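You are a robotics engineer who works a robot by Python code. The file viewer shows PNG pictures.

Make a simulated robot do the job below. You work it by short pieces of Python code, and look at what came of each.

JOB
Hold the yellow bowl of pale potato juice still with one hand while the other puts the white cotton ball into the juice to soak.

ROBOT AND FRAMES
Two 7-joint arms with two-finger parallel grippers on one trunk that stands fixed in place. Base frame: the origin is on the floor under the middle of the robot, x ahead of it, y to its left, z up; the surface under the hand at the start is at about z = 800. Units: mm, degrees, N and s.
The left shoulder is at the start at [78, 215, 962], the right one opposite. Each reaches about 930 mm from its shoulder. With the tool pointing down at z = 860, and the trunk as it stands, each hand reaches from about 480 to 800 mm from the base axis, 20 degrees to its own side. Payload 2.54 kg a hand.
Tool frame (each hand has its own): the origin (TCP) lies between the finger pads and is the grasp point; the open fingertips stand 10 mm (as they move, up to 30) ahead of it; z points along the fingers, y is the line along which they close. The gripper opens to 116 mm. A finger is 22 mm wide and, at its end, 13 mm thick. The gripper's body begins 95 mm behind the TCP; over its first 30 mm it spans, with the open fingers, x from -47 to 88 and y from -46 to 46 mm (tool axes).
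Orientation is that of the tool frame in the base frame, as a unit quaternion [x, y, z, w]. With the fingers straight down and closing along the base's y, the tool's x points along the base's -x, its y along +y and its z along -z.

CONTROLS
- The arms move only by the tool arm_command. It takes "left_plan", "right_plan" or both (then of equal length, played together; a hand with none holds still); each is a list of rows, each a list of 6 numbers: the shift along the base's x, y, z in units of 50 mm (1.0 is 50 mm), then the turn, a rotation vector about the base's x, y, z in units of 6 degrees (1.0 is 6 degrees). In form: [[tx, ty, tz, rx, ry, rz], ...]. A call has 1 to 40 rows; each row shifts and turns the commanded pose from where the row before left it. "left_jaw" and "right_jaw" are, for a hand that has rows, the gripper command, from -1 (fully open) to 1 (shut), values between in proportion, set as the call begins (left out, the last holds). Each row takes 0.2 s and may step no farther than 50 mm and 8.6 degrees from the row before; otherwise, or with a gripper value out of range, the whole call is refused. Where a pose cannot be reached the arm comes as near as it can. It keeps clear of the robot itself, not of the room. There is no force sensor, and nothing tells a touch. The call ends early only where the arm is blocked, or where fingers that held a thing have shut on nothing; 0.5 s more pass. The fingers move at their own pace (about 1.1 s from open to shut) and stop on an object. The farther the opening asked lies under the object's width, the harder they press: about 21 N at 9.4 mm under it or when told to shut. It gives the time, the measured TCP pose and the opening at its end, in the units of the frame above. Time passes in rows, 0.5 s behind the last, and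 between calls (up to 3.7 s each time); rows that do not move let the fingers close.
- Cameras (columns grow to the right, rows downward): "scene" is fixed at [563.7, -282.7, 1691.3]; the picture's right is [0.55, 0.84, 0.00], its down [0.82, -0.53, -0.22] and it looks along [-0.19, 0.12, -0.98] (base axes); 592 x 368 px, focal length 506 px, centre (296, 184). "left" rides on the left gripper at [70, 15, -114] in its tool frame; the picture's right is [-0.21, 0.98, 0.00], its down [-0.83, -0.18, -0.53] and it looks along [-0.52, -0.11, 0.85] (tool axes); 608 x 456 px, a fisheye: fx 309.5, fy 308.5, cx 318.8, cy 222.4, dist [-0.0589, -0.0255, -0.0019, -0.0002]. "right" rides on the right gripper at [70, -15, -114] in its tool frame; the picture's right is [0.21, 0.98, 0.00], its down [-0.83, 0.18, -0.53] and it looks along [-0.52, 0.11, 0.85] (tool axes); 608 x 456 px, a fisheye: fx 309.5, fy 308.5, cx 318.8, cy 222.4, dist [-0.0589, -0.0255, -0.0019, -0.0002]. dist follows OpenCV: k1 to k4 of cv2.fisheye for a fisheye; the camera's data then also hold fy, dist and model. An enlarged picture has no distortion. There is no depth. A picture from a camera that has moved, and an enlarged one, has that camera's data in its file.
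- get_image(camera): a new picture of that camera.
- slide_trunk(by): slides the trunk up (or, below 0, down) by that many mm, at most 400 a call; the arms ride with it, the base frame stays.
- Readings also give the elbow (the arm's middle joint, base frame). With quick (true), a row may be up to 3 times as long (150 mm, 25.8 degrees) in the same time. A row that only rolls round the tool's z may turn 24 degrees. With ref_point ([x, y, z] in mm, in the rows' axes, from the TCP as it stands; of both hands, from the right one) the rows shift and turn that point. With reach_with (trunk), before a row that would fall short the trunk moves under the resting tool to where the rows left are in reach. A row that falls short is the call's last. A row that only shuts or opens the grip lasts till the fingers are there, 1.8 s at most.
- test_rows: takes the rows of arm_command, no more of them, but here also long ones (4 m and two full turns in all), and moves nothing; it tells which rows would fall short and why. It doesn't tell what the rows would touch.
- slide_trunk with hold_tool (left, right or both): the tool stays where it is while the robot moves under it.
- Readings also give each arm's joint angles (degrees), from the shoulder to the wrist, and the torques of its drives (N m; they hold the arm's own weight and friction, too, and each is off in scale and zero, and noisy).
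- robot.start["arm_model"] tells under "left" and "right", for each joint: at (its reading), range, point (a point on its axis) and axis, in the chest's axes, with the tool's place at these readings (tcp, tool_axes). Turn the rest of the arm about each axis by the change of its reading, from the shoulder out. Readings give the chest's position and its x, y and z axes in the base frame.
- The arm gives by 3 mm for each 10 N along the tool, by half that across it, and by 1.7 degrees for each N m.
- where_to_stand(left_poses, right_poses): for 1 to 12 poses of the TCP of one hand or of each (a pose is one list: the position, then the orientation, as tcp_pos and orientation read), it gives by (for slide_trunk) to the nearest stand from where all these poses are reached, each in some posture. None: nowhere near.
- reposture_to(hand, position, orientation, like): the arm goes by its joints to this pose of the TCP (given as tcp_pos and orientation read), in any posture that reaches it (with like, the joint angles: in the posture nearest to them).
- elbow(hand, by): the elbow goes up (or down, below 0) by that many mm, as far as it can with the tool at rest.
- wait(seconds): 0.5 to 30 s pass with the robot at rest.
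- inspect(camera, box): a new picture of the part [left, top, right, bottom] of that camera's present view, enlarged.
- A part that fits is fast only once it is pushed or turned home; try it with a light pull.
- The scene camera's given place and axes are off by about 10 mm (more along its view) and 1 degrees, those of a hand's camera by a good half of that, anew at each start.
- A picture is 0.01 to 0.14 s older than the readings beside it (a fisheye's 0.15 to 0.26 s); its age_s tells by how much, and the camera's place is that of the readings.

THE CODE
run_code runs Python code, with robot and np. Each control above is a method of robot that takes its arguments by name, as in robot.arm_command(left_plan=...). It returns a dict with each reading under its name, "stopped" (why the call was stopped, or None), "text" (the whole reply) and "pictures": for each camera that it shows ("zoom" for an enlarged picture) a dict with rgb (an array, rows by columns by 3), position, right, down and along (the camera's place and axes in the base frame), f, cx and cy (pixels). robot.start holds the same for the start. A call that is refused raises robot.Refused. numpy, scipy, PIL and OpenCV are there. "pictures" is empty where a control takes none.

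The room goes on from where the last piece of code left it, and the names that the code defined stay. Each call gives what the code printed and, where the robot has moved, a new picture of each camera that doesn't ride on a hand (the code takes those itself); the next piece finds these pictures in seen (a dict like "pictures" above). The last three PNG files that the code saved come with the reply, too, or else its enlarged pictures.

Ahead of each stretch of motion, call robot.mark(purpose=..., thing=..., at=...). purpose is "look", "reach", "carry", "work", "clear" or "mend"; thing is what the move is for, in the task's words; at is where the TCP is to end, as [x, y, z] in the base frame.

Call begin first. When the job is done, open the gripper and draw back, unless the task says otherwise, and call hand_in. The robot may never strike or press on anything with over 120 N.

Request:
begin()

```text
The code runs in /workdir/runs/start0.
time_s: 0.0
left_tcp_pos: [400.4, -75.6, 1075.0]
left_orientation: [0.0, 1.0, 0.0, 0.0]
left_opening: 116.0
left_joint angles: [122.5, 5.1, -70.0, 79.5, 121.0, -115.2, 87.4]
left_joint torques: [11.33, 3.89, 11.22, -4.6, 0.1, 0.04, -0.11]
left_elbow: [372.2, 226.3, 1154.1]
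right_tcp_pos: [329.0, -436.3, 1057.4]
right_orientation: [0.0, 1.0, 0.0, 0.0]
right_opening: 115.9
right_joint angles: [20.8, 122.1, 11.0, 101.1, 129.4, -113.2, 16.6]
right_joint torques: [5.07, 12.19, 5.87, -5.1, 0.03, -0.08, -0.03]
right_elbow: [27.0, -511.2, 1147.2]
trunk travel left (down, up): [-199.0, 90.0]
chest position: [48.8, -0.2, 962.6]
chest axes: [[1.0, 0.0, 0.0], [0.0, 1.0, 0.0], [0.0, 0.0, 1.0]]
at 0 s; pictures: scene
```

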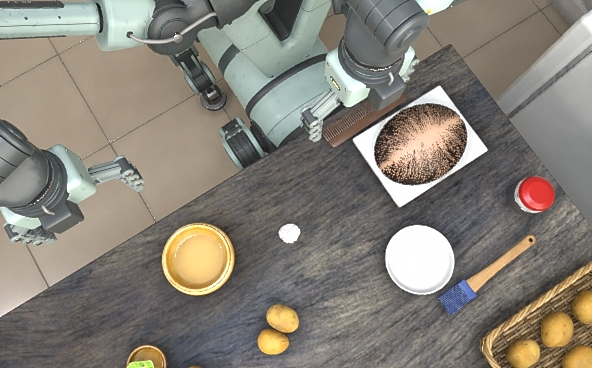

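```python
from PIL import Image
import json
s=robot.start
print({k:(v if k not in('pictures',) else None) for k,v in s.items()})
P=s['pictures']['scene']
print({k:v for k,v in P.items() if k!='rgb'})
z=robot.inspect(camera='scene',box=[140,190,330,310])
print(z['text'])
for c in ['left','right']:
    r=robot.get_image(camera=c)
    p=r['pictures'][c]
    print({k:v for k,v in p.items() if k!='rgb'})
    Image.fromarray(p['rgb']).save(c+'.png')
    globals()['p0_'+c]=p
Image.fromarray(z['pictures']['zoom']['rgb']).save('z.png')
print({k:v for k,v in z['pictures']['zoom'].items() if k!='rgb'})
```

```text
{'stopped': None, 'text': 'time_s: 0.0\nleft_tcp_pos: [400.4, -75.6, 1075.0]\nleft_orientation: [0.0, 1.0, 0.0, 0.0]\nleft_opening: 116.0\nleft_joint angles: [122.5, 5.1, -70.0, 79.5, 121.0, -115.2, 87.4]\nleft_joint torques: [11.33, 3.89, 11.22, -4.6, 0.1, 0.04, -0.11]\nleft_elbow: [372.2, 226.3, 1154.1]\nright_tcp_pos: [329.0, -436.3, 1057.4]\nright_orientation: [0.0, 1.0, 0.0, 0.0]\nright_opening: 115.9\nright_joint angles: [20.8, 122.1, 11.0, 101.1, 129.4, -113.2, 16.6]\nright_joint torques: [5.07, 12.19, 5.87, -5.1, 0.03, -0.08, -0.03]\nright_elbow: [27.0, -511.2, 1147.2]\ntrunk travel left (down, up): [-199.0, 90.0]\nchest position: [48.8, -0.2, 962.6]\nchest axes: [[1.0, 0.0, 0.0], [0.0, 1.0, 0.0], [0.0, 0.0, 1.0]]', 'time_s': 0.0, 'left_tcp_pos': [400.4, -75.6, 1075.0], 'left_orientation': [0.0, 1.0, 0.0, 0.0], 'left_opening': 116.0, 'left_joint angles': [122.5, 5.1, -70.0, 79.5, 121.0, -115.2, 87.4], 'left_joint torques': [11.33, 3.89, 11.22, -4.6, 0.1, 0.04, -0.11], 'left_elbow': [372.2, 226.3, 1154.1], 'right_tcp_pos': [329.0, -436.3, 1057.4], 'right_orientation': [0.0, 1.0, 0.0, 0.0], 'right_opening': 115.9, 'right_joint angles': [20.8, 122.1, 11.0, 101.1, 129.4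, -113.2, 16.6], 'right_joint torques': [5.07, 12.19, 5.87, -5.1, 0.03, -0.08, -0.03], 'right_elbow': [27.0, -511.2, 1147.2], 'trunk travel left (down, up)': [-199.0, 90.0], 'chest position': [48.8, -0.2, 962.6], 'chest axes': [[1.0, 0.0, 0.0], [0.0, 1.0, 0.0], [0.0, 0.0, 1.0]], 'pictures': None, 'arm_model': {'left': {'at': [122.52, 5.08, -69.98, 79.52, 120.97, -115.17, 87.42], 'range': [[-66.0, 170.0], [-23.0, 147.0], [-147.0, 147.0], [2.0, 144.0], [-164.0, 164.0], [-115.0, 115.0], [-172.0, 172.0]], 'point': [[30.0, 150.6, 0.0], [30.0, 215.0, 0.0], [118.2, 224.3, 56.2], [321.7, 227.3, 194.1], [343.1, 134.0, 249.6], [352.5, -75.0, 348.0], [352.5, -75.0, 293.0]], 'axis': [[0.0, -1.0, 0.0], [-0.5375, 0.0, 0.8432], [-0.8399, -0.0885, -0.5354], [0.5306, -0.3411, -0.776], [-0.0407, 0.9042, -0.4252], [-0.999, -0.045, 0.0], [0.0, 0.0, 1.0]], 'slides': [False, False, False, False, False, False, False], 'tcp': [352.5, -75.0, 113.0], 'tool_axes': [[-1.0, 0.0, 0.0], [0.0, 1.0, 0.0], [0.0, 0.0, -1.0]]}, 'right': {'at': [20.77, 122.08, 10.99, 101.12, 129.41, -113.21, 16.62], 'range': [[-66.0, 170.0], [-23.0, 147.0], [-147.0, 147.0], [2.0, 144.0], [-164.0, 164.0], [-115.0, 115.0], [-172.0, 172.0]], 'point': [[30.0, -150.6, 0.0], [30.0, -215.0, 0.0], [10.2, -304.0, 52.1], [-18.7, -509.5, 183.8], [76.7, -497.2, 238.3], [280.3, -436.4, 329.4], [280.4, -436.4, 274.4]], 'axis': [[0.0, -1.0, 0.0], [-0.935, 0.0, -0.3547], [-0.1884, -0.8473, 0.4966], [-0.4733, 0.5214, 0.7101], [0.8807, 0.2628, 0.3941], [0.2859, -0.9583, 0.0], [0.0, 0.0, -1.0]], 'slides': [False, False, False, False, False, False, False], 'tcp': [280.4, -436.4, 94.4], 'tool_axes': [[-1.0, 0.0001, 0.0], [0.0001, 1.0, 0.0], [0.0, 0.0, -1.0]]}}}
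{'position': array([ 563.7, -282.7, 1691.3]), 'right': array([0.5463, 0.8376, 0.    ]), 'down': array([ 0.8169, -0.5328, -0.221 ]), 'along': array([-0.1851,  0.1207, -0.9753]), 'f': 505.5, 'cx': 296.0, 'cy': 184.0, 'age_s': 0.102}
3.07 times; it has an f, cx and cy of its own
{'position': array([ 328.8,  -59.4, 1190.7]), 'right': array([2.142e-01, 9.768e-01, 8.000e-04]), 'down': array([ 0.8258, -0.1816,  0.5339]), 'along': array([ 0.5217, -0.1137, -0.8455]), 'f': 309.5, 'cx': 318.8, 'cy': 222.4, 'fy': 308.5, 'dist': array([-0.0589, -0.0255, -0.0019, -0.0002]), 'model': 'fisheye', 'age_s': 0.17}
{'position': array([ 259.1, -451.6, 1170.8]), 'right': array([-0.2152,  0.9766, -0.0015]), 'down': array([0.8251, 0.1826, 0.5348]), 'along': array([ 0.5225,  0.1138, -0.845 ]), 'f': 309.5, 'cx': 318.8, 'cy': 222.4, 'fy': 308.5, 'dist': array([-0.0589, -0.0255, -0.0019, -0.0002]), 'model': 'fisheye', 'age_s': 0.179}
{'position': array([ 563.7, -282.7, 1691.3]), 'right': array([0.5463, 0.8376, 0.    ]), 'down': array([ 0.8169, -0.5328, -0.221 ]), 'along': array([-0.1851,  0.1207, -0.9753]), 'f': 1550.3, 'cx': 483.1, 'cy': -18.4, 'age_s': 0.102}
at 0 s; pictures: left.png, right.png, z.png
```

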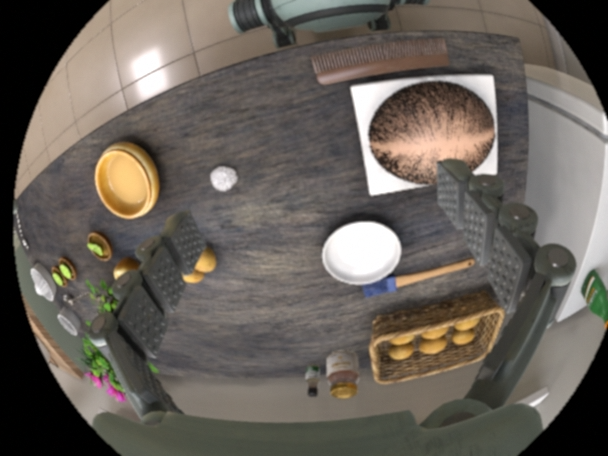

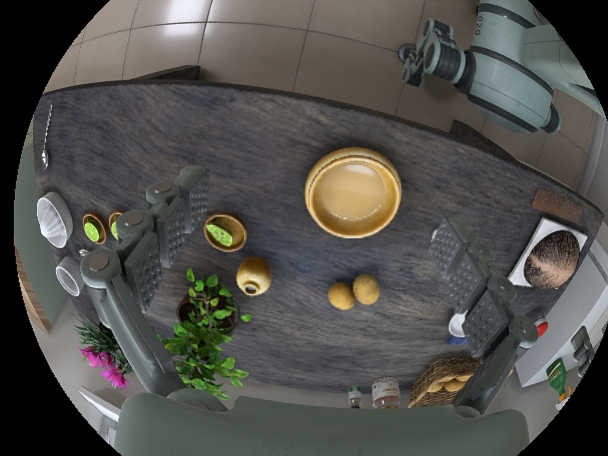

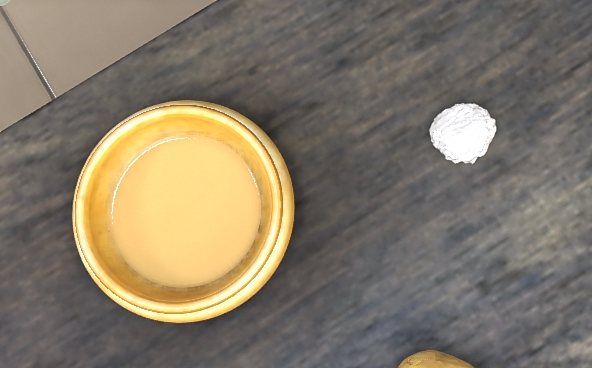

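```python
zs=robot.inspect(camera='scene',box=[150,212,250,308])['pictures']['zoom']
zl=robot.inspect(camera='left',box=[75,130,185,230])['pictures']['zoom']
zr=robot.inspect(camera='right',box=[290,135,420,250])['pictures']['zoom']
for n,p in [('zs',zs),('zl',zl),('zr',zr)]:
    Image.fromarray(p['rgb']).save(n+'.png'); print(p['rgb'].shape,{k:v for k,v in p.items() if k!='rgb'})
```

```text
(368, 592, 3) {'position': array([ 563.7, -282.7, 1691.3]), 'right': array([0.5463, 0.8376, 0.    ]), 'down': array([ 0.8169, -0.5328, -0.221 ]), 'along': array([-0.1851,  0.1207, -0.9753]), 'f': 1937.9, 'cx': 664.0, 'cy': -107.3, 'age_s': 0.102}
(608, 608, 3) {'position': array([ 328.8,  -59.4, 1190.7]), 'right': array([2.142e-01, 9.768e-01, 8.000e-04]), 'down': array([ 0.8258, -0.1816,  0.5339]), 'along': array([ 0.5217, -0.1137, -0.8455]), 'f': 849.8, 'cx': 1005.8, 'cy': 480.5, 'age_s': 0.17}
(608, 608, 3) {'position': array([ 259.1, -451.6, 1170.8]), 'right': array([-0.2152,  0.9766, -0.0015]), 'down': array([0.8251, 0.1826, 0.5348]), 'along': array([ 0.5225,  0.1138, -0.845 ]), 'f': 1350.4, 'cx': 129.9, 'cy': 447.4, 'age_s': 0.179}
at 0 s; pictures: zs.png, zl.png, zr.png
```

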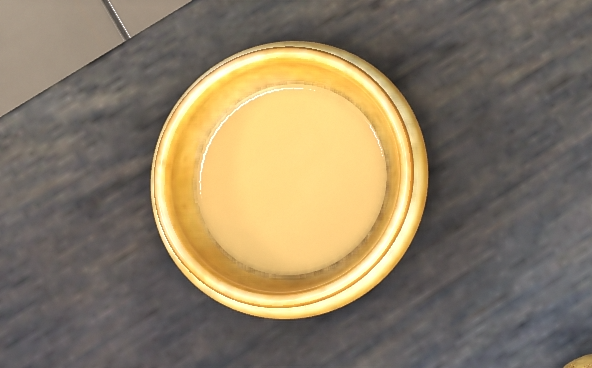

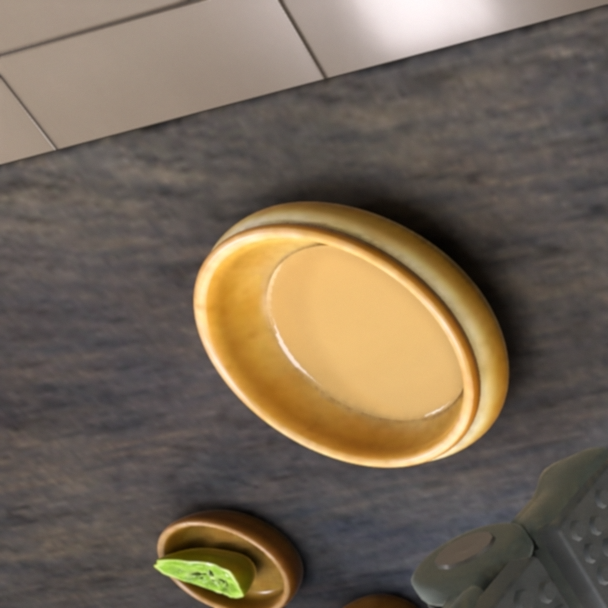

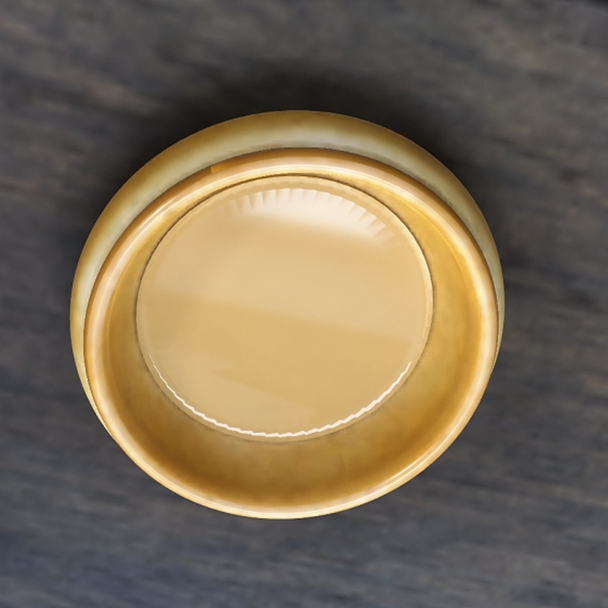

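```python
import cv2
from scipy.optimize import least_squares
from scipy.spatial.transform import Rotation as Rot
def ray(p,u,v):
    if p.get('model')=='fisheye':
        K=np.array([[p['f'],0,p['cx']],[0,p['fy'],p['cy']],[0,0,1.]])
        x,y=cv2.fisheye.undistortPoints(np.array([[[u,v]]],float),K,np.array(p['dist'],float))[0,0]
    else:
        x,y=(u-p['cx'])/p['f'],(v-p['cy'])/p['f']
    d=x*np.array(p['right'])+y*np.array(p['down'])+np.array(p['along'])
    return np.array(p['position']),d/np.linalg.norm(d)
def onz(p,u,v,z):
    o,d=ray(p,u,v); return o+d*(z-o[2])/d[2]
def proj(p,X):
    X=np.atleast_2d(X)-np.array(p['position'])
    c=np.stack([X@p['right'],X@p['down'],X@p['along']],1)
    if p.get('model')=='fisheye':
        r=np.hypot(c[:,0],c[:,1]); th=np.arctan2(r,c[:,2]); k=p['dist']
        td=th*(1+k[0]*th**2+k[1]*th**4+k[2]*th**6+k[3]*th**8)
        return np.stack([p['f']*td*c[:,0]/r+p['cx'],p['fy']*td*c[:,1]/r+p['cy']],1)
    return np.stack([p['f']*c[:,0]/c[:,2]+p['cx'],p['f']*c[:,1]/c[:,2]+p['cy']],1)
def tri(rs):
    A=np.zeros((3,3));b=np.zeros(3)
    for o,d in rs:
        M=np.eye(3)-np.outer(d,d);A+=M;b+=M@o
    X=np.linalg.solve(A,b)
    return X,[np.linalg.norm(np.cross(X-o,d)) for o,d in rs]
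def fitc(obs,x0):
    def f(x):
        return [np.linalg.norm(onz(p,u,v,x[2])[:2]-x[:2])-x[3] for p,pts in obs for u,v in pts]
    r=least_squares(f,x0); return r.x.round(1),np.round(r.fun,1)
rim=[(zr,[(290,147),(84,335),(498,330),(280,519),(150,203),(440,200)]),(zl,[(193,305),(280,225),(480,385),(400,468),(400,266),(260,420)]),(zs,[(153,190),(282,47),(414,180),(282,308)])]
print(fitc(rim,[400,-380,850,60]))
print(fitc(rim[:2],[400,-380,850,60]))
ju=[(zr,[(136,315),(434,300),(280,441),(290,175)]),(zl,[(267,295),(400,420),(310,378),(300,250)]),(zs,[(198,190),(387,180),(290,85),(290,276)])]
print(fitc(ju,[400,-380,850,60]))
print(fitc(ju[:2],[400,-380,850,60]))
zb=robot.inspect(camera='left',box=[195,150,255,210])['pictures']['zoom']
zb2=robot.inspect(camera='scene',box=[260,203,320,263])['pictures']['zoom']
zb3=robot.inspect(camera='right',box=[410,200,480,270])['pictures']['zoom']
for n,p in [('zb',zb),('zb2',zb2),('zb3',zb3)]:
    Image.fromarray(p['rgb']).save(n+'.png')
print(tri([ray(p0_left,223.5,178.5),ray(P,289,233)]))
```

```text
(array([ 417.6, -376.5,  848.3,   56.7]), array([-1.8, -4.6,  2.3,  1.4, -3.7, -0.2,  0.9,  2.8,  1.6, -2. ,  3.4,
       -0. ,  6.2, -5.3, -5.7,  4.7]))
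(array([ 416.3, -373.2,  850.7,   56.4]), array([-1. , -0.8, -1.5,  0.4, -0.6, -2.3,  1.2,  1.8,  0.8, -1.2,  2. ,
        1.2]))
(array([ 417.2, -377.4,  828. ,   41.9]), array([-4.6,  4.7,  2.7, -2.4,  0.4, -2. , -3.5,  2.8,  5.5, -4.6, -4.5,
        5.5]))
(array([ 415.4, -372.7,  831.2,   41.6]), array([ 0.7, -0.8,  1.3, -1.7,  0.9, -0.7, -1.4,  1.8]))
(array([ 464.65024435, -229.59311926,  803.42052218]), [np.float64(2.8015769280659857), np.float64(2.80157692806589)])
at 0 s; pictures: zb.png, zb2.png, zb3.png
```

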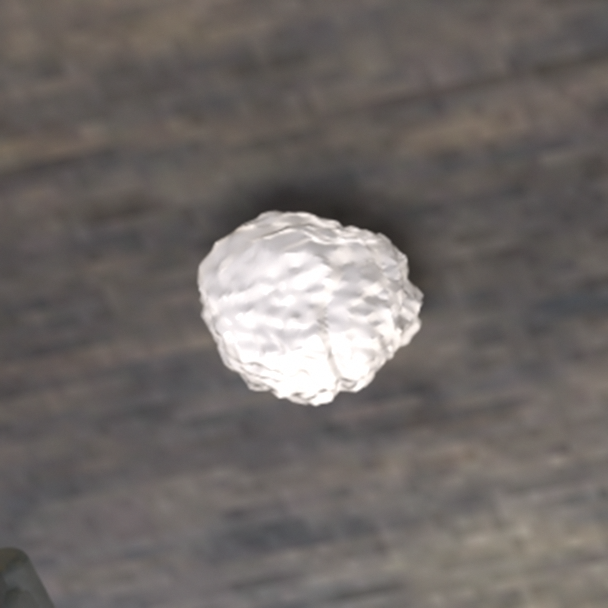

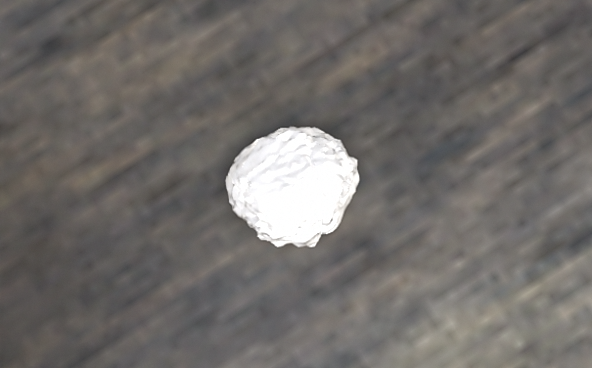

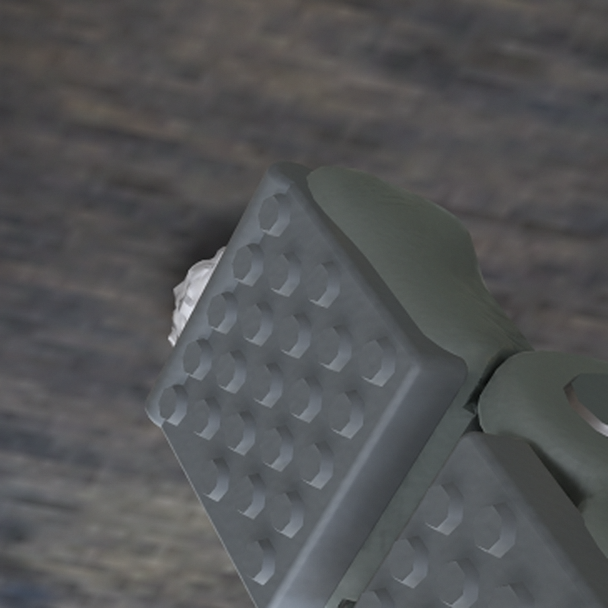

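```python
a=robot.inspect(camera='scene',box=[0,110,170,260])['pictures']['zoom']
b=robot.inspect(camera='scene',box=[280,20,450,160])['pictures']['zoom']
Image.fromarray(np.vstack([a['rgb'],b['rgb']])).save('g.png')
print('ball', [onz(zb,308,305,z).round(1) for z in (810,815,820)], [onz(zb2,292,187,z).round(1) for z in (810,815,820)])
o,d1=ray(zb,198,280);o,d2=ray(zb,423,305);D=np.linalg.norm(onz(zb,308,305,815)-o)
print(np.arccos(d1@d2)*D)
o,d1=ray(zb,300,212);o,d2=ray(zb,315,403);print(np.arccos(d1@d2)*D)
print(np.linalg.norm(onz(zb2,226,185,815)-onz(zb2,359,178,815)),np.linalg.norm(onz(zb2,295,127,815)-onz(zb2,295,246,815)))
R0=Rot.from_quat([0,1,0,0])
im=p0_right['rgb'].copy()
for sx in(-11,11):
  for sy in(-58,58):
    u,v=proj(p0_right,np.array(s['right_tcp_pos'])+R0.apply([sx,sy,10]))[0]; cv2.circle(im,(int(u),int(v)),2,(255,0,0),-1)
Image.fromarray(im).resize((1216,912)).save('f.png')
def pose(r,h): return np.array(r[h+'_tcp_pos']),Rot.from_quat(r[h+'_orientation'])
def seg(p0,r0,p1,r1,n,ease=True):
    t=np.linspace(0,1,n+1)
    if ease: t=0.5*t+0.5*(3*t**2-2*t**3)
    w=(r1*r0.inv()).as_rotvec(degrees=True)
    return [list(np.r_[(np.array(p1)-p0)*d/50,w*d/6]) for d in np.diff(t)]
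# right: lean toward -y by 15 deg
RR=Rot.from_euler('x',15,degrees=True)*R0
print(RR.as_matrix().round(2))
RL=Rot.from_euler('z',-60,degrees=True)*Rot.from_euler('y',-20,degrees=True)*R0
print(RL.as_matrix().round(2))
pr=np.array([416,-430,865])-RR.apply([0,0,70]); pl=np.array([460,-224,815])-RL.apply([0,0,100])
print(pr,pl)
L=seg(*pose(s,'left'),pl,RL,12); Rr=seg(*pose(s,'right'),pr,RR,12)
L+=seg(pl,RL,pl+RL.apply([0,0,80]),RL,4); Rr+=seg(pr,RR,pr+RR.apply([0,0,70]),RR,4)
L+=seg(pl+RL.apply([0,0,80]),RL,[412,-360,900],RL,6); Rr+=[[0]*6]*6
print(robot.test_rows(left_plan=L,right_plan=Rr)['text'])
```

```text
ball [array([ 464.5, -224.7,  810. ]), array([ 462.7, -222.5,  815. ]), array([ 461. , -220.4,  820. ])] [array([ 464.4, -231.8,  810. ]), array([ 465. , -232.1,  815. ]), array([ 465.5, -232.4,  820. ])]
38.41095632933288
33.833645275048184
37.7664976361237 33.84395502661894
[[-1.    0.    0.  ]
 [ 0.    0.97  0.26]
 [ 0.    0.26 -0.97]]
[[-0.47  0.87  0.17]
 [ 0.81  0.5  -0.3 ]
 [-0.34  0.   -0.94]]
[ 416.         -448.11733316  932.61480784] [ 442.89899283 -194.38018673  908.96926208]
left hand would fall short: row 22 (row 22: joint 2 at its end (1 is at the shoulder); short by 7.0 mm and 0.0 degrees; no clear posture reaches the last pose from here; it does with the tool turned by [-7.0, 12.0, -5.0] degrees about the base axes; with reach_with the robot looks for a place from which the rows are in reach)
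at 0 s; pictures: scene, g.png, f.png
```

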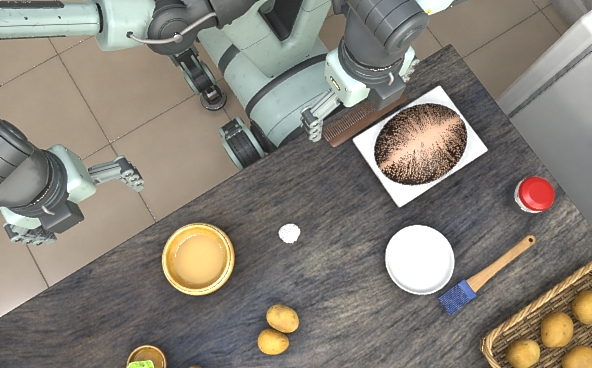

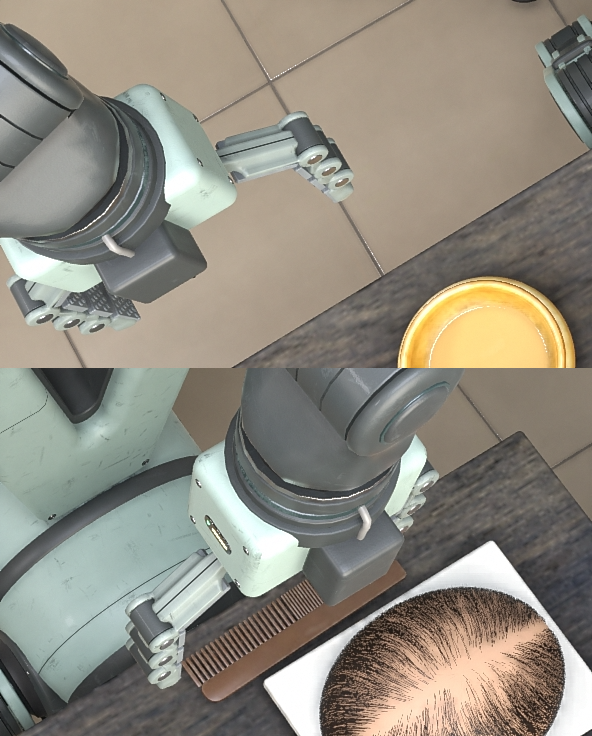

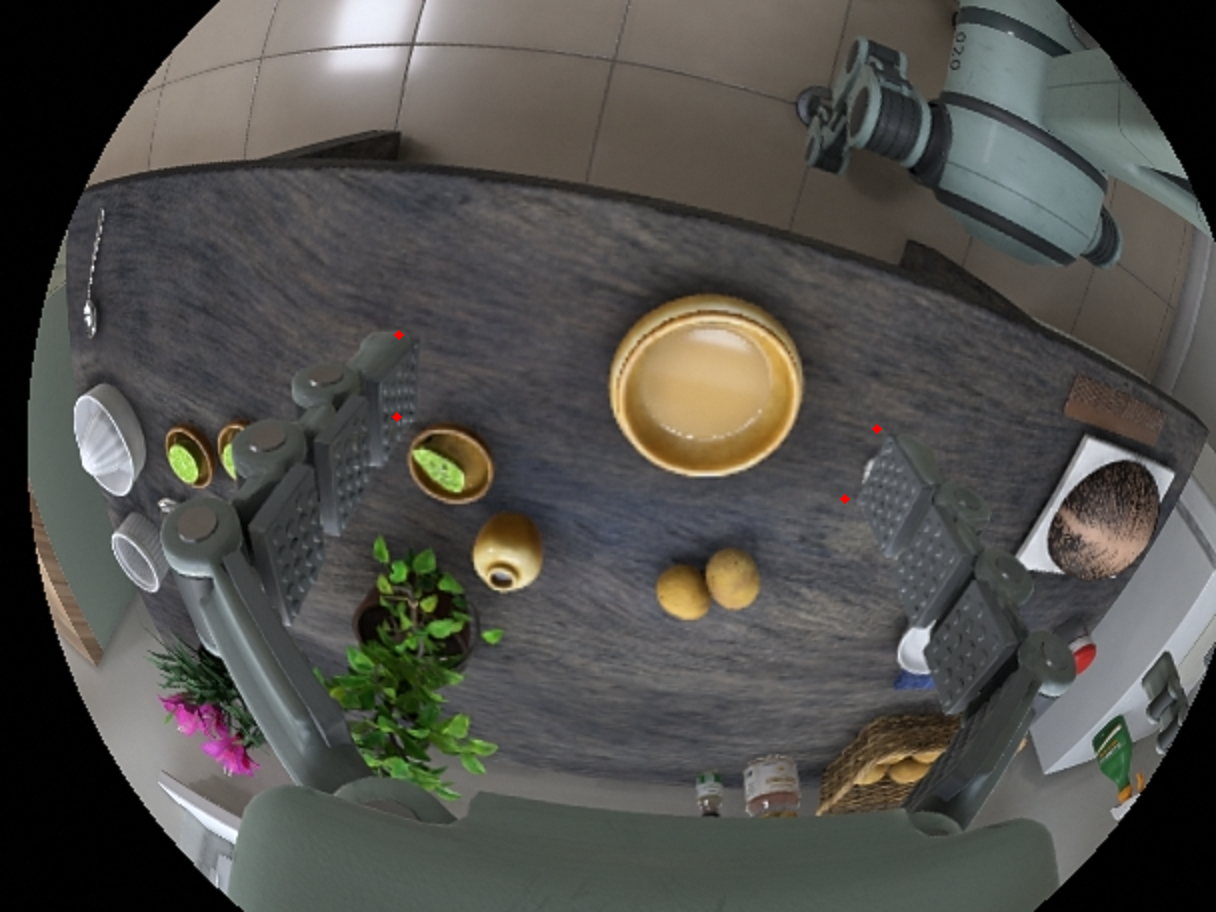

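```python
for yaw,tilt in [(-60,30),(-60,38),(-75,30),(-75,35),(-90,30),(-80,40)]:
    RL=Rot.from_euler('z',yaw,degrees=True)*Rot.from_euler('y',-tilt,degrees=True)*R0
    g=np.array([463,-224,817])-RL.apply([0,0,18]); pl=g-RL.apply([0,0,70])
    e=np.array([416,-373,835])-RL.apply([0,0,18])
    L=seg(*pose(s,'left'),pl,RL,15)+seg(pl,RL,g,RL,3)+seg(g,RL,g+[0,0,70],RL,3)+seg(g+[0,0,70],RL,e+[0,0,55],RL,5)+seg(e+[0,0,55],RL,e,RL,3)
    Rr=seg(*pose(s,'right'),pr,RR,15)+seg(pr,RR,pr+RR.apply([0,0,70]),RR,3)+[[0]*6]*11
    print(yaw,tilt,robot.test_rows(left_plan=L,right_plan=Rr)['text'])
for n,uv in dict(white=(420,260),pot1=(283,319),pot2=(273,342),lime=(146,362),comb=(328,140),tile=(400,206),tile2=(353,141)).items(): print(n,onz(P,*uv,820).round())
for n,uv in dict(vase=(253,277),lime=(225,233),plant=(210,300)).items(): print(n,onz(p0_right,*uv,830).round())
```

```text
-60 30 every row is in reach
-60 38 every row is in reach
-75 30 every row is in reach
-75 35 every row is in reach
-90 30 every row is in reach
-80 40 every row is in reach
white [626. -70. 820.]
pot1 [ 580. -319.  820.]
pot2 [ 602. -353.  820.]
lime [ 514. -544.  820.]
comb [362. -82. 820.]
tile [531. -44. 820.]
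tile2 [388. -45. 820.]
vase [ 588. -482.  830.]
lime [ 515. -529.  830.]
plant [ 663. -553.  830.]
at 0 s; pictures: scene
```

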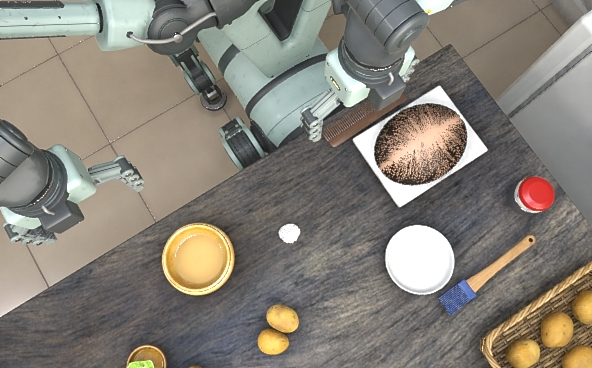

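```python
RR=Rot.from_euler('x',12,degrees=True)*R0
RL=Rot.from_euler('z',-65,degrees=True)*Rot.from_euler('y',-30,degrees=True)*R0
pr=np.array([416,-431,865])-RR.apply([0,0,55])
pl=np.array([463,-224,817])-RL.apply([0,0,85])
L=seg(*pose(s,'left'),pl,RL,13); Rr=seg(*pose(s,'right'),pr,RR,13)
print(robot.test_rows(left_plan=L,right_plan=Rr)['text'])
jaw=lambda w:1-2*w/116
robot.mark(purpose='reach',thing='yellow bowl of potato juice',at=[float(v) for v in pr])
r=robot.arm_command(left_plan=L,right_plan=Rr,left_jaw=jaw(64),right_jaw=jaw(44))
print(r['text'])
def snap(c,name=None,k=2):
    p=robot.get_image(camera=c)['pictures'][c]
    im=Image.fromarray(p['rgb']); im.resize((im.width*k,im.height*k),Image.LANCZOS).save((name or c)+'.png'); return p
r1=r; p1l=snap('left'); p1r=snap('right')
```

```text
every row is in reach
time_s: 3.1
left_tcp_pos: [444.5, -184.7, 891.9]
left_orientation: [0.518, 0.815, -0.14, 0.22]
left_opening: 63.9
left_joint angles: [103.9, 10.3, -81.4, 105.0, 90.0, -71.3, 33.5]
left_joint torques: [11.8, 0.73, 14.61, -3.67, -0.35, 1.12, -0.09]
left_elbow: [413.8, 256.8, 1048.1]
right_tcp_pos: [415.2, -442.7, 917.7]
right_orientation: [-0.001, 0.995, 0.103, -0.002]
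right_opening: 43.7
right_joint angles: [7.1, 115.0, 2.2, 100.0, 127.9, -92.7, 10.6]
right_joint torques: [8.66, 13.8, 6.99, -4.05, 0.27, 0.08, 0.03]
right_elbow: [82.6, -531.2, 1108.4]
left joints allow a turn about the tool's z of: [200.0, -140.0]
right joints allow a turn about the tool's z of: [180.0, -190.0]
trunk travel left (down, up): [-199.0, 90.0]
chest position: [47.9, 1.0, 962.3]
chest axes: [[1.0, 0.0, 0.0001], [0.0, 1.0, -0.0002], [-0.0001, 0.0002, 1.0]]
at 3 s; pictures: scene, left.png, right.png
```

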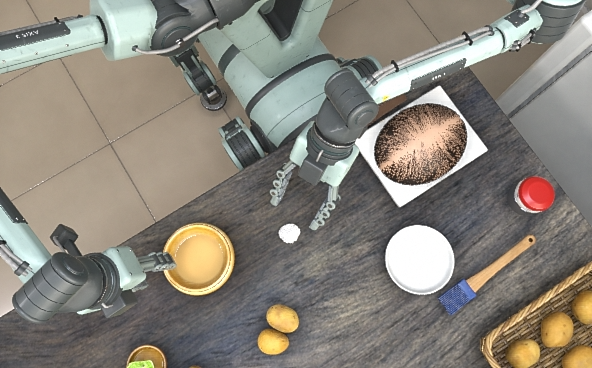

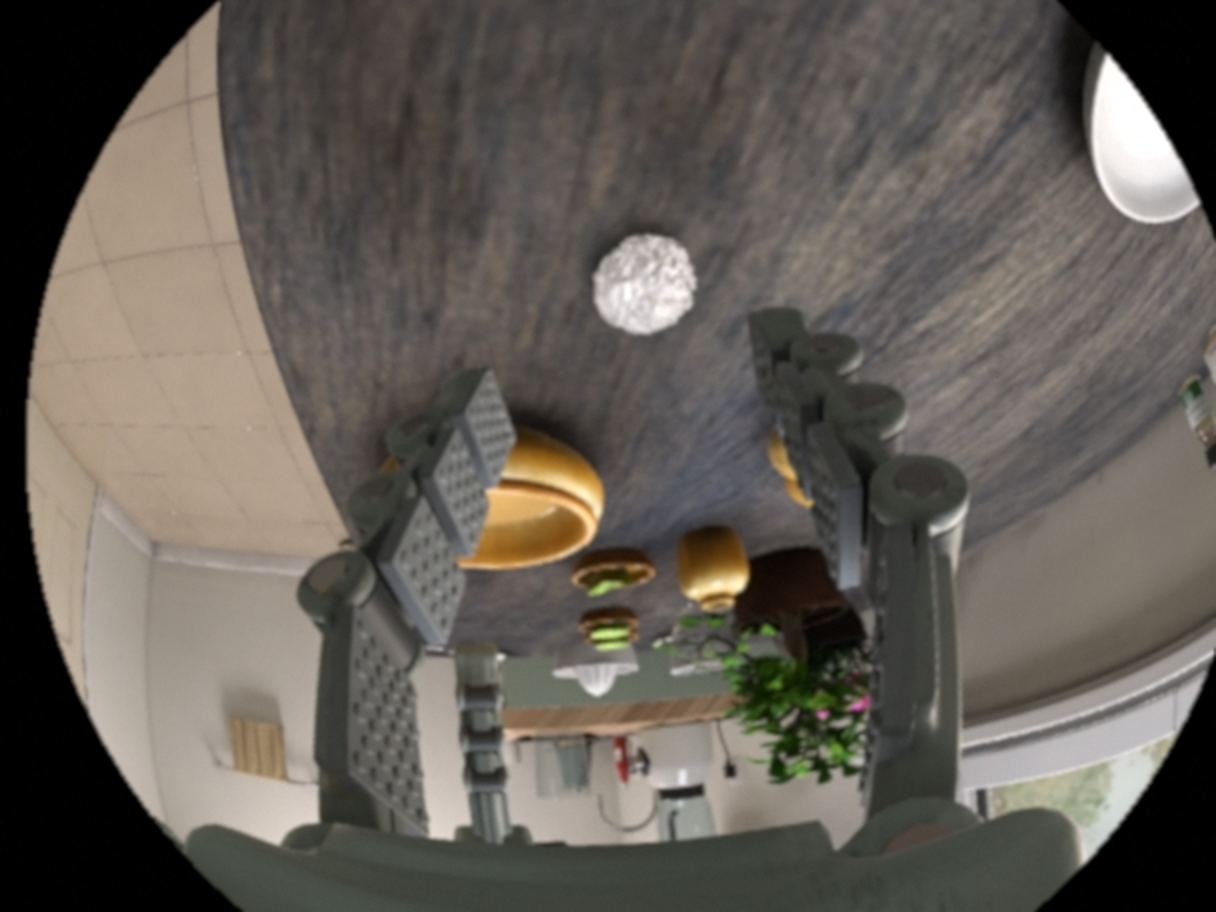

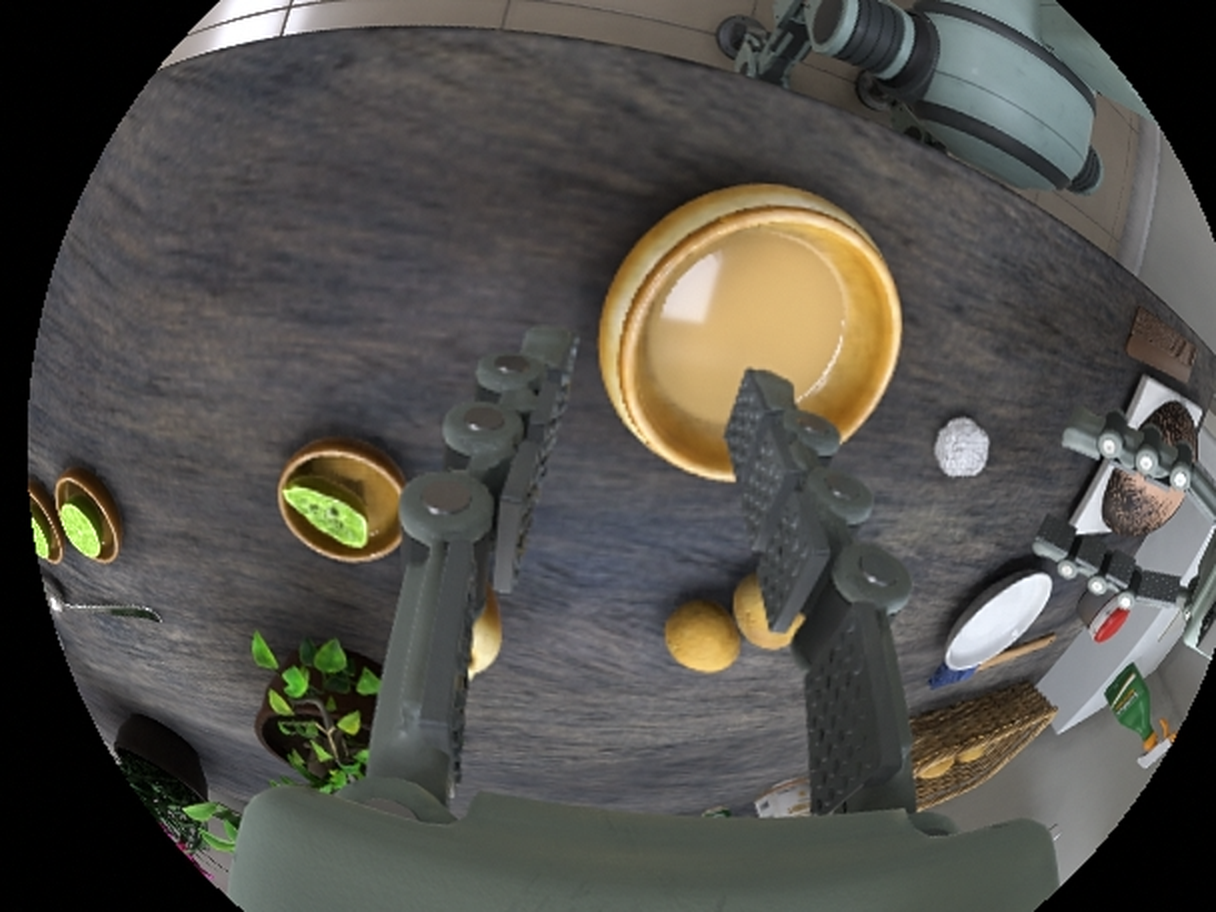

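```python
def zoom(c,box,name):
    p=robot.inspect(camera=c,box=box)['pictures']['zoom']; Image.fromarray(p['rgb']).save(name+'.png'); return p
P1=seen['scene']
z1r=zoom('right',[250,70,470,290],'a')
z1l=zoom('left',[200,100,440,340],'b')
z1r2=zoom('right',[455,180,600,325],'c')
```

```text
at 3 s; pictures: a.png, b.png, c.png
```

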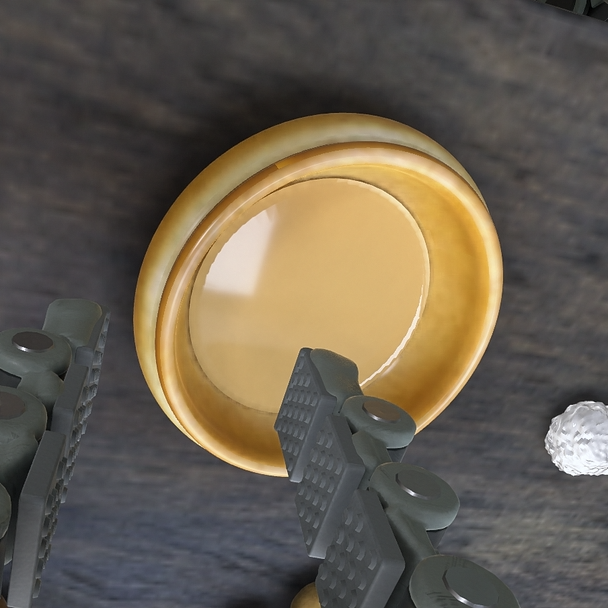

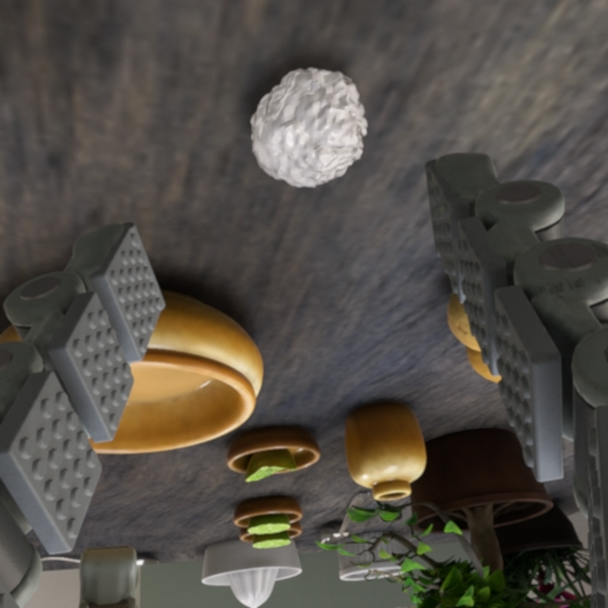

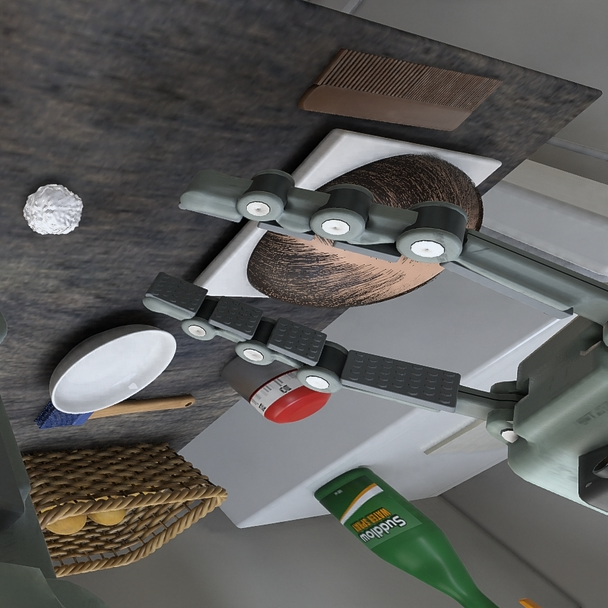

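```python
def corr(p,x):
    q=dict(p); B=np.stack([p['right'],p['down'],p['along']],1)
    q['position']=np.array(p['position'])+B@x[:3]
    B2=B@Rot.from_rotvec(x[3:6],degrees=True).as_matrix()
    q['right'],q['down'],q['along']=B2.T; return q
# table texture matches through rectification
xs=np.arange(320,700,1.0); ys=np.arange(-620,-60,1.0)
GX,GY=np.meshgrid(xs,ys,indexing='ij'); G=np.stack([GX.ravel(),GY.ravel(),np.full(GX.size,800.)],1)
def rect(p):
    uv=proj(p,G).reshape(*GX.shape,2).astype(np.float32)
    im=cv2.remap(p['rgb'],uv[...,0],uv[...,1],cv2.INTER_CUBIC)
    g=cv2.cvtColor(im,cv2.COLOR_RGB2GRAY).astype(np.float32)
    return im,cv2.GaussianBlur(g,(0,0),1.5)-cv2.GaussianBlur(g,(0,0),8),g
views=[('l',p0_left),('l',p1l),('r',p0_right),('r',p1r),('s',P)]
rc=[rect(p) for _,p in views]
tracks=[]
h=22;m=18
for i in range(45,len(xs)-45,25):
  for j in range(45,len(ys)-45,25):
    if rc[4][2][i-h:i+h,j-h:j+h].max()>175: continue
    T=rc[4][1][i-h:i+h,j-h:j+h]; tr=[(4,proj(P,[xs[i],ys[j],800])[0])]
    for k in range(4):
        S=cv2.matchTemplate(rc[k][1][i-h-m:i+h+m,j-h-m:j+h+m],T,cv2.TM_CCOEFF_NORMED)
        a,b=np.unravel_index(S.argmax(),S.shape)
        if S.max()>0.72 and 0<a<2*m and 0<b<2*m:
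            da=0.5*(S[a-1,b]-S[a+1,b])/(S[a-1,b]-2*S[a,b]+S[a+1,b]); db=0.5*(S[a,b-1]-S[a,b+1])/(S[a,b-1]-2*S[a,b]+S[a,b+1])
            tr.append((k,proj(views[k][1],[xs[i]+a+da-m,ys[j]+b+db-m,800])[0]))
    if len(tr)>=3: tracks.append(tr)
print(len(tracks),np.bincount([k for t in tracks for k,_ in t]))
rimo=[('r',zr,rim[0][1]),('l',zl,rim[1][1]),('s',zs,rim[2][1]),('r',z1r,[(350,141),(503,270),(155,340),(270,475),(460,385),(200,222),(440,160),(185,430)]),('l',z1l,[(180,350),(256,400),(150,452),(220,435)])]
juo=[('r',zr,ju[0][1][:3]),('l',zl,ju[1][1]),('s',zs,ju[2][1]),('r',z1r,[(330,178),(430,268),(188,320),(250,408),(400,352)])]
ballo=[('l',zb,(309,305)),('s',zb2,(292,187)),('l',z1l,(309,128)),('r',z1r2,(53,210))]
pL,rL=pose(r1,'left');pR,rR=pose(r1,'right')
def res(x,show=False):
    C={'l':x[0:6],'r':x[6:12],'s':x[12:18]}; zt=x[18]; bc=x[19:21]; zrim,Rrim,zj,Rj=x[21:25]; ball=x[25:28]; tl,tr_=x[28:30]
    out=[]
    out+=list(x[0:3]/3.5)+list(x[3:6]/0.5)+list(x[6:9]/3.5)+list(x[9:12]/0.5)+list(x[12:15]/8)+list(x[15:18]/0.8)
    V=[corr(p,C[c]) for c,p in views]; e=[]
    for t in tracks:
        X=np.array([onz(V[k],*uv,zt)[:2] for k,uv in t]); e+=list((X-X.mean(0)).ravel())
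    out+=list(np.array(e)/2)
    e1=[np.linalg.norm(onz(corr(p,C[c]),u,v,zrim)[:2]-bc)-Rrim for c,p,pts in rimo for u,v in pts]
    e2=[np.linalg.norm(onz(corr(p,C[c]),u,v,zj)[:2]-bc)-Rj for c,p,pts in juo for u,v in pts]
    def pe(c,p,uv,X):
        o,d=ray(corr(p,C[c]),*uv); return list(np.cross(X-o,d))
    e3=sum([pe(c,p,uv,ball) for c,p,uv in ballo],[])
    w=10.5
    F=[('r',z1r,(302,348),pR+rR.apply([w,22,tr_])),('r',z1r,(274,425),pR+rR.apply([-w,22,tr_])),('r',z1r,(109,311),pR+rR.apply([w,-22,tr_])),
       ('l',z1l,(133,223),pL+rL.apply([w,-32,tl])),('l',z1l,(165,303),pL+rL.apply([-w,-32,tl])),('l',z1l,(427,162),pL+rL.apply([w,32,tl])),
       ('r',z1r2,(160,272),pL+rL.apply([w,32,tl])),('r',z1r2,(146,294),pL+rL.apply([-w,32,tl])),('l',z1l,(109,548),pR+rR.apply([0,26,tr_+2]))]
    e4=sum([pe(*f) for f in F],[])
    if show:
        for q in (e,e1,e2,e3,e4): print(np.std(q).round(2),np.abs(q).max().round(2))
    return np.array(out+e1+e2+e3+e4)
x0=np.r_[np.zeros(18),800,416,-373,850,56,830,42,463,-224,817,22,25]
sol=least_squares(res,x0,loss='soft_l1'); x=sol.x; res(x,True)
print(x[:18].reshape(3,6).round(2)); print(x[18:].round(1))
C={'l':x[0:6],'r':x[6:12],'s':x[12:18]}
```

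```text
66 [56 45 37 32 66]
0.34 2.28
1.98 8.69
0.45 0.82
0.36 0.76
0.48 1.14
[[  2.72   1.88   4.97   0.11   0.08  -0.29]
 [ -2.66   4.48  -3.31   0.77  -0.51  -0.23]
 [  4.63  -4.99 -13.21  -0.03   0.33  -0.79]]
[ 800.4  421.8 -377.4  841.4   57.8  819.7   43.1  467.3 -220.5  812.3
   26.7   27. ]
at 3 s; pictures: none, as the robot has not moved
```

```python
bc=x[19:21].copy(); ball=x[25:28].copy()
def circ(R,z,c=None):
    c=bc if c is None else c
    t=np.linspace(0,2*np.pi,90); return np.stack([c[0]+R*np.cos(t),c[1]+R*np.sin(t),np.full(90,z)],1)
def over(c,p,items):
    im=p['rgb'].copy()
    for X,col in items:
        for u,v in proj(corr(p,C[c]),X): cv2.circle(im,(int(round(u)),int(round(v))),1,col,-1)
    return im
print([[round(np.linalg.norm(onz(corr(p,C[c]),u,v,x[21])[:2]-bc)-x[22],1) for u,v in pts] for c,p,pts in rimo])
bel=[(corr(z1r,C['r']),[(340,113),(134,320),(190,185),(250,138)]),(corr(zr,C['r']),[(295,110),(70,315),(506,310)]),(corr(zl,C['l']),[(305,202),(509,370),(440,250)]),(corr(z1l,C['l']),[(263,372)])]
print(fitc(bel,[420,-377,825,62]))
items=[(circ(57.8,841.4),(255,0,0)),(circ(51,841.4),(0,0,255)),(circ(43.1,819.7),(0,160,0)),(circ(62,824),(255,0,255))]
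Image.fromarray(np.vstack([np.hstack([over('r',z1r,items),over('l',z1l,items)]),np.hstack([over('r',zr,items),over('l',zl,items)])])).save('o.png')
z1lb=zoom('left',[230,200,320,290],'b')
```

```text
[[np.float64(-0.0), np.float64(-0.8), np.float64(-0.3), np.float64(-0.1), np.float64(-0.3), np.float64(-0.8)], [np.float64(-0.2), np.float64(-0.1), np.float64(1.4), np.float64(-0.0), np.float64(0.9), np.float64(1.2)], [np.float64(-0.2), np.float64(-0.9), np.float64(-0.0), np.float64(-0.1)], [np.float64(0.5), np.float64(-0.4), np.float64(0.3), np.float64(-1.2), np.float64(-2.2), np.float64(1.2), np.float64(-0.0), np.float64(-0.5)], [np.float64(8.7), np.float64(-0.6), np.float64(4.7), np.float64(0.7)]]
(array([ 422. , -376.3,  823. ,   62.6]), array([-0. ,  0.2,  0.3,  0.2, -0.7,  0.1,  0.5, -0.5, -0.7,  0.8, -0.1]))
at 3 s; pictures: o.png, b.png
```

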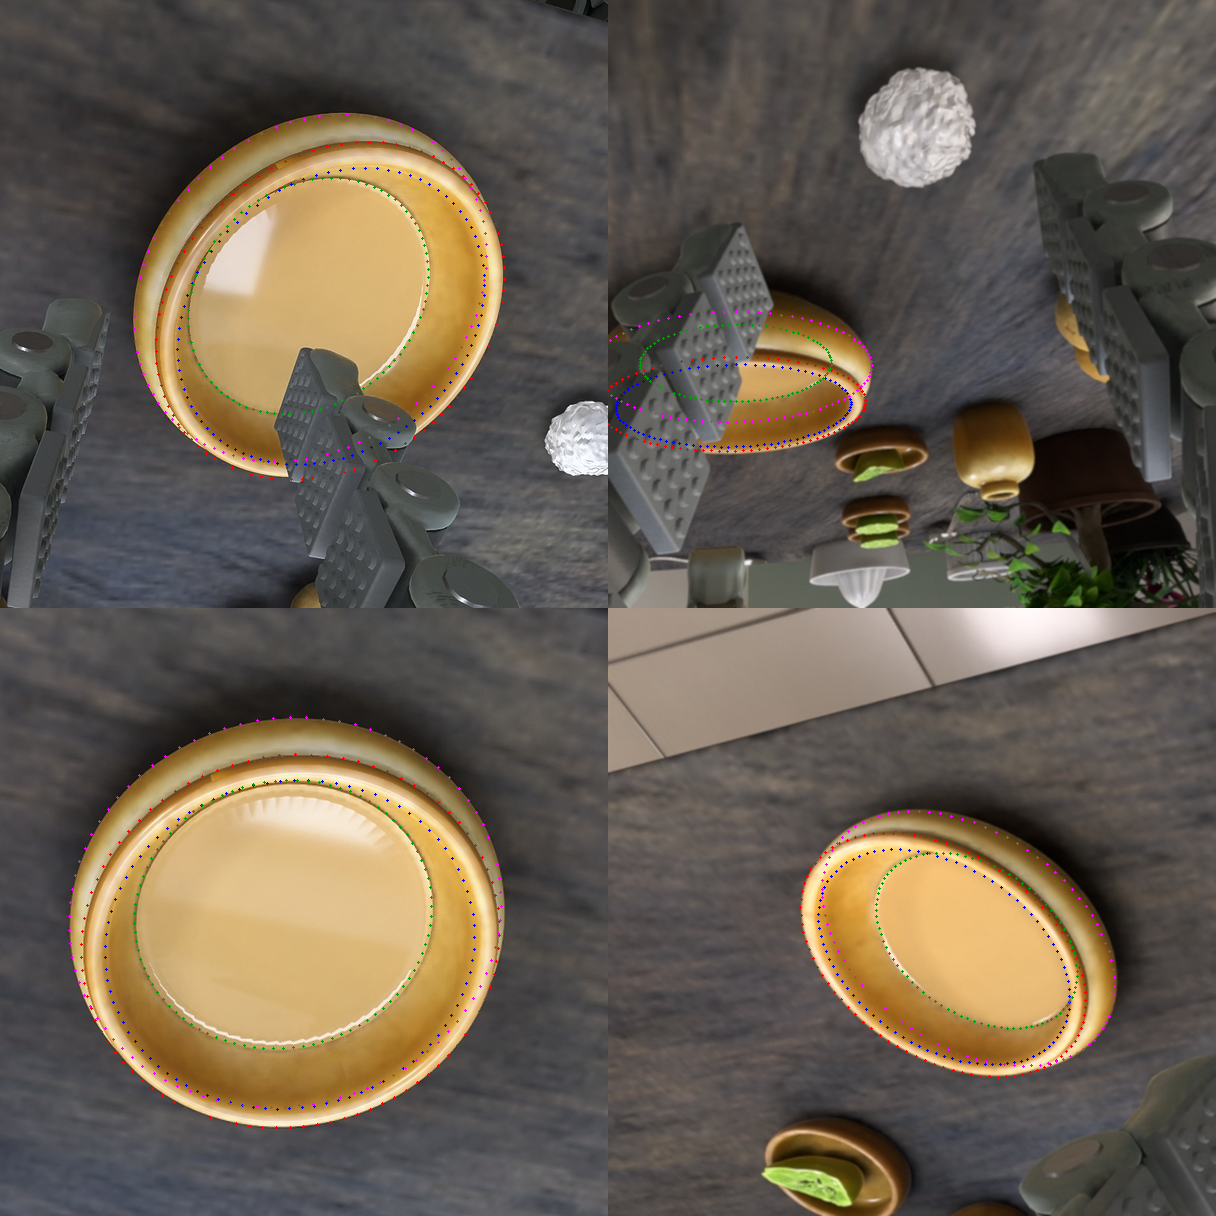

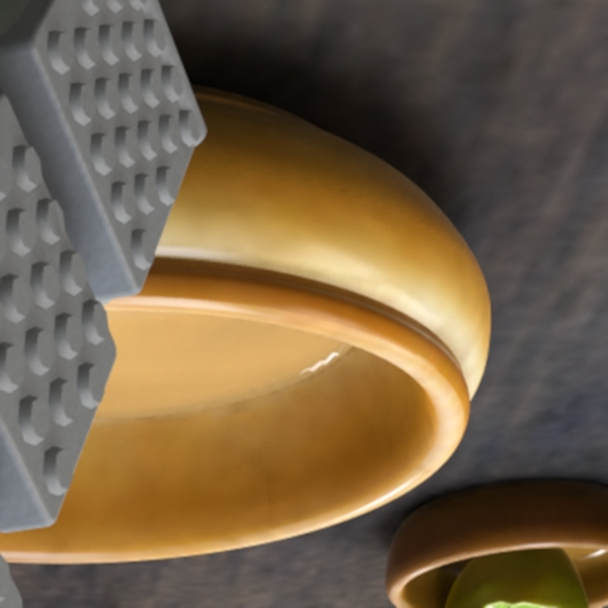

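```python
gR=np.array([422,-377-54.2,827.5])-RR.apply([0,0,28])
robot.mark(purpose='reach',thing='yellow bowl of potato juice',at=[float(v) for v in gR])
r=robot.arm_command(right_plan=seg(*pose(r1,'right'),gR,RR,6))
print(gR,r['text'])
p2r=snap('right'); z2r=zoom('right',[220,40,520,340],'a'); z2l=zoom('left',[190,190,320,320],'b')
Image.fromarray(over('r',z2r,items)).save('a.png')
```

```text
[ 422.         -437.02152734  854.88813282] time_s: 4.8
left_tcp_pos: [444.4, -184.8, 891.9]
left_orientation: [0.518, 0.815, -0.139, 0.219]
left_opening: 63.9
left_joint angles: [104.0, 10.3, -81.4, 105.0, 90.0, -71.4, 33.6]
left_joint torques: [12.06, 1.21, 14.63, -3.46, -0.29, 1.04, -0.12]
left_elbow: [413.8, 256.8, 1048.1]
right_tcp_pos: [422.7, -436.4, 854.2]
right_orientation: [-0.002, 0.994, 0.107, 0.001]
right_opening: 43.7
right_joint angles: [5.4, 111.0, -2.1, 104.4, 123.1, -85.5, 11.8]
right_joint torques: [9.03, 14.06, 7.44, -3.23, 0.29, 0.07, 0.01]
right_elbow: [86.9, -542.3, 1085.0]
right joints allow a turn about the tool's z of: [190.0, -190.0]
trunk travel left (down, up): [-199.0, 90.0]
chest position: [48.0, 1.0, 962.4]
chest axes: [[1.0, 0.0, 0.0001], [0.0, 1.0, -0.0001], [-0.0001, 0.0001, 1.0]]
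at 5 s; pictures: scene, right.png, b.png, a.png
```

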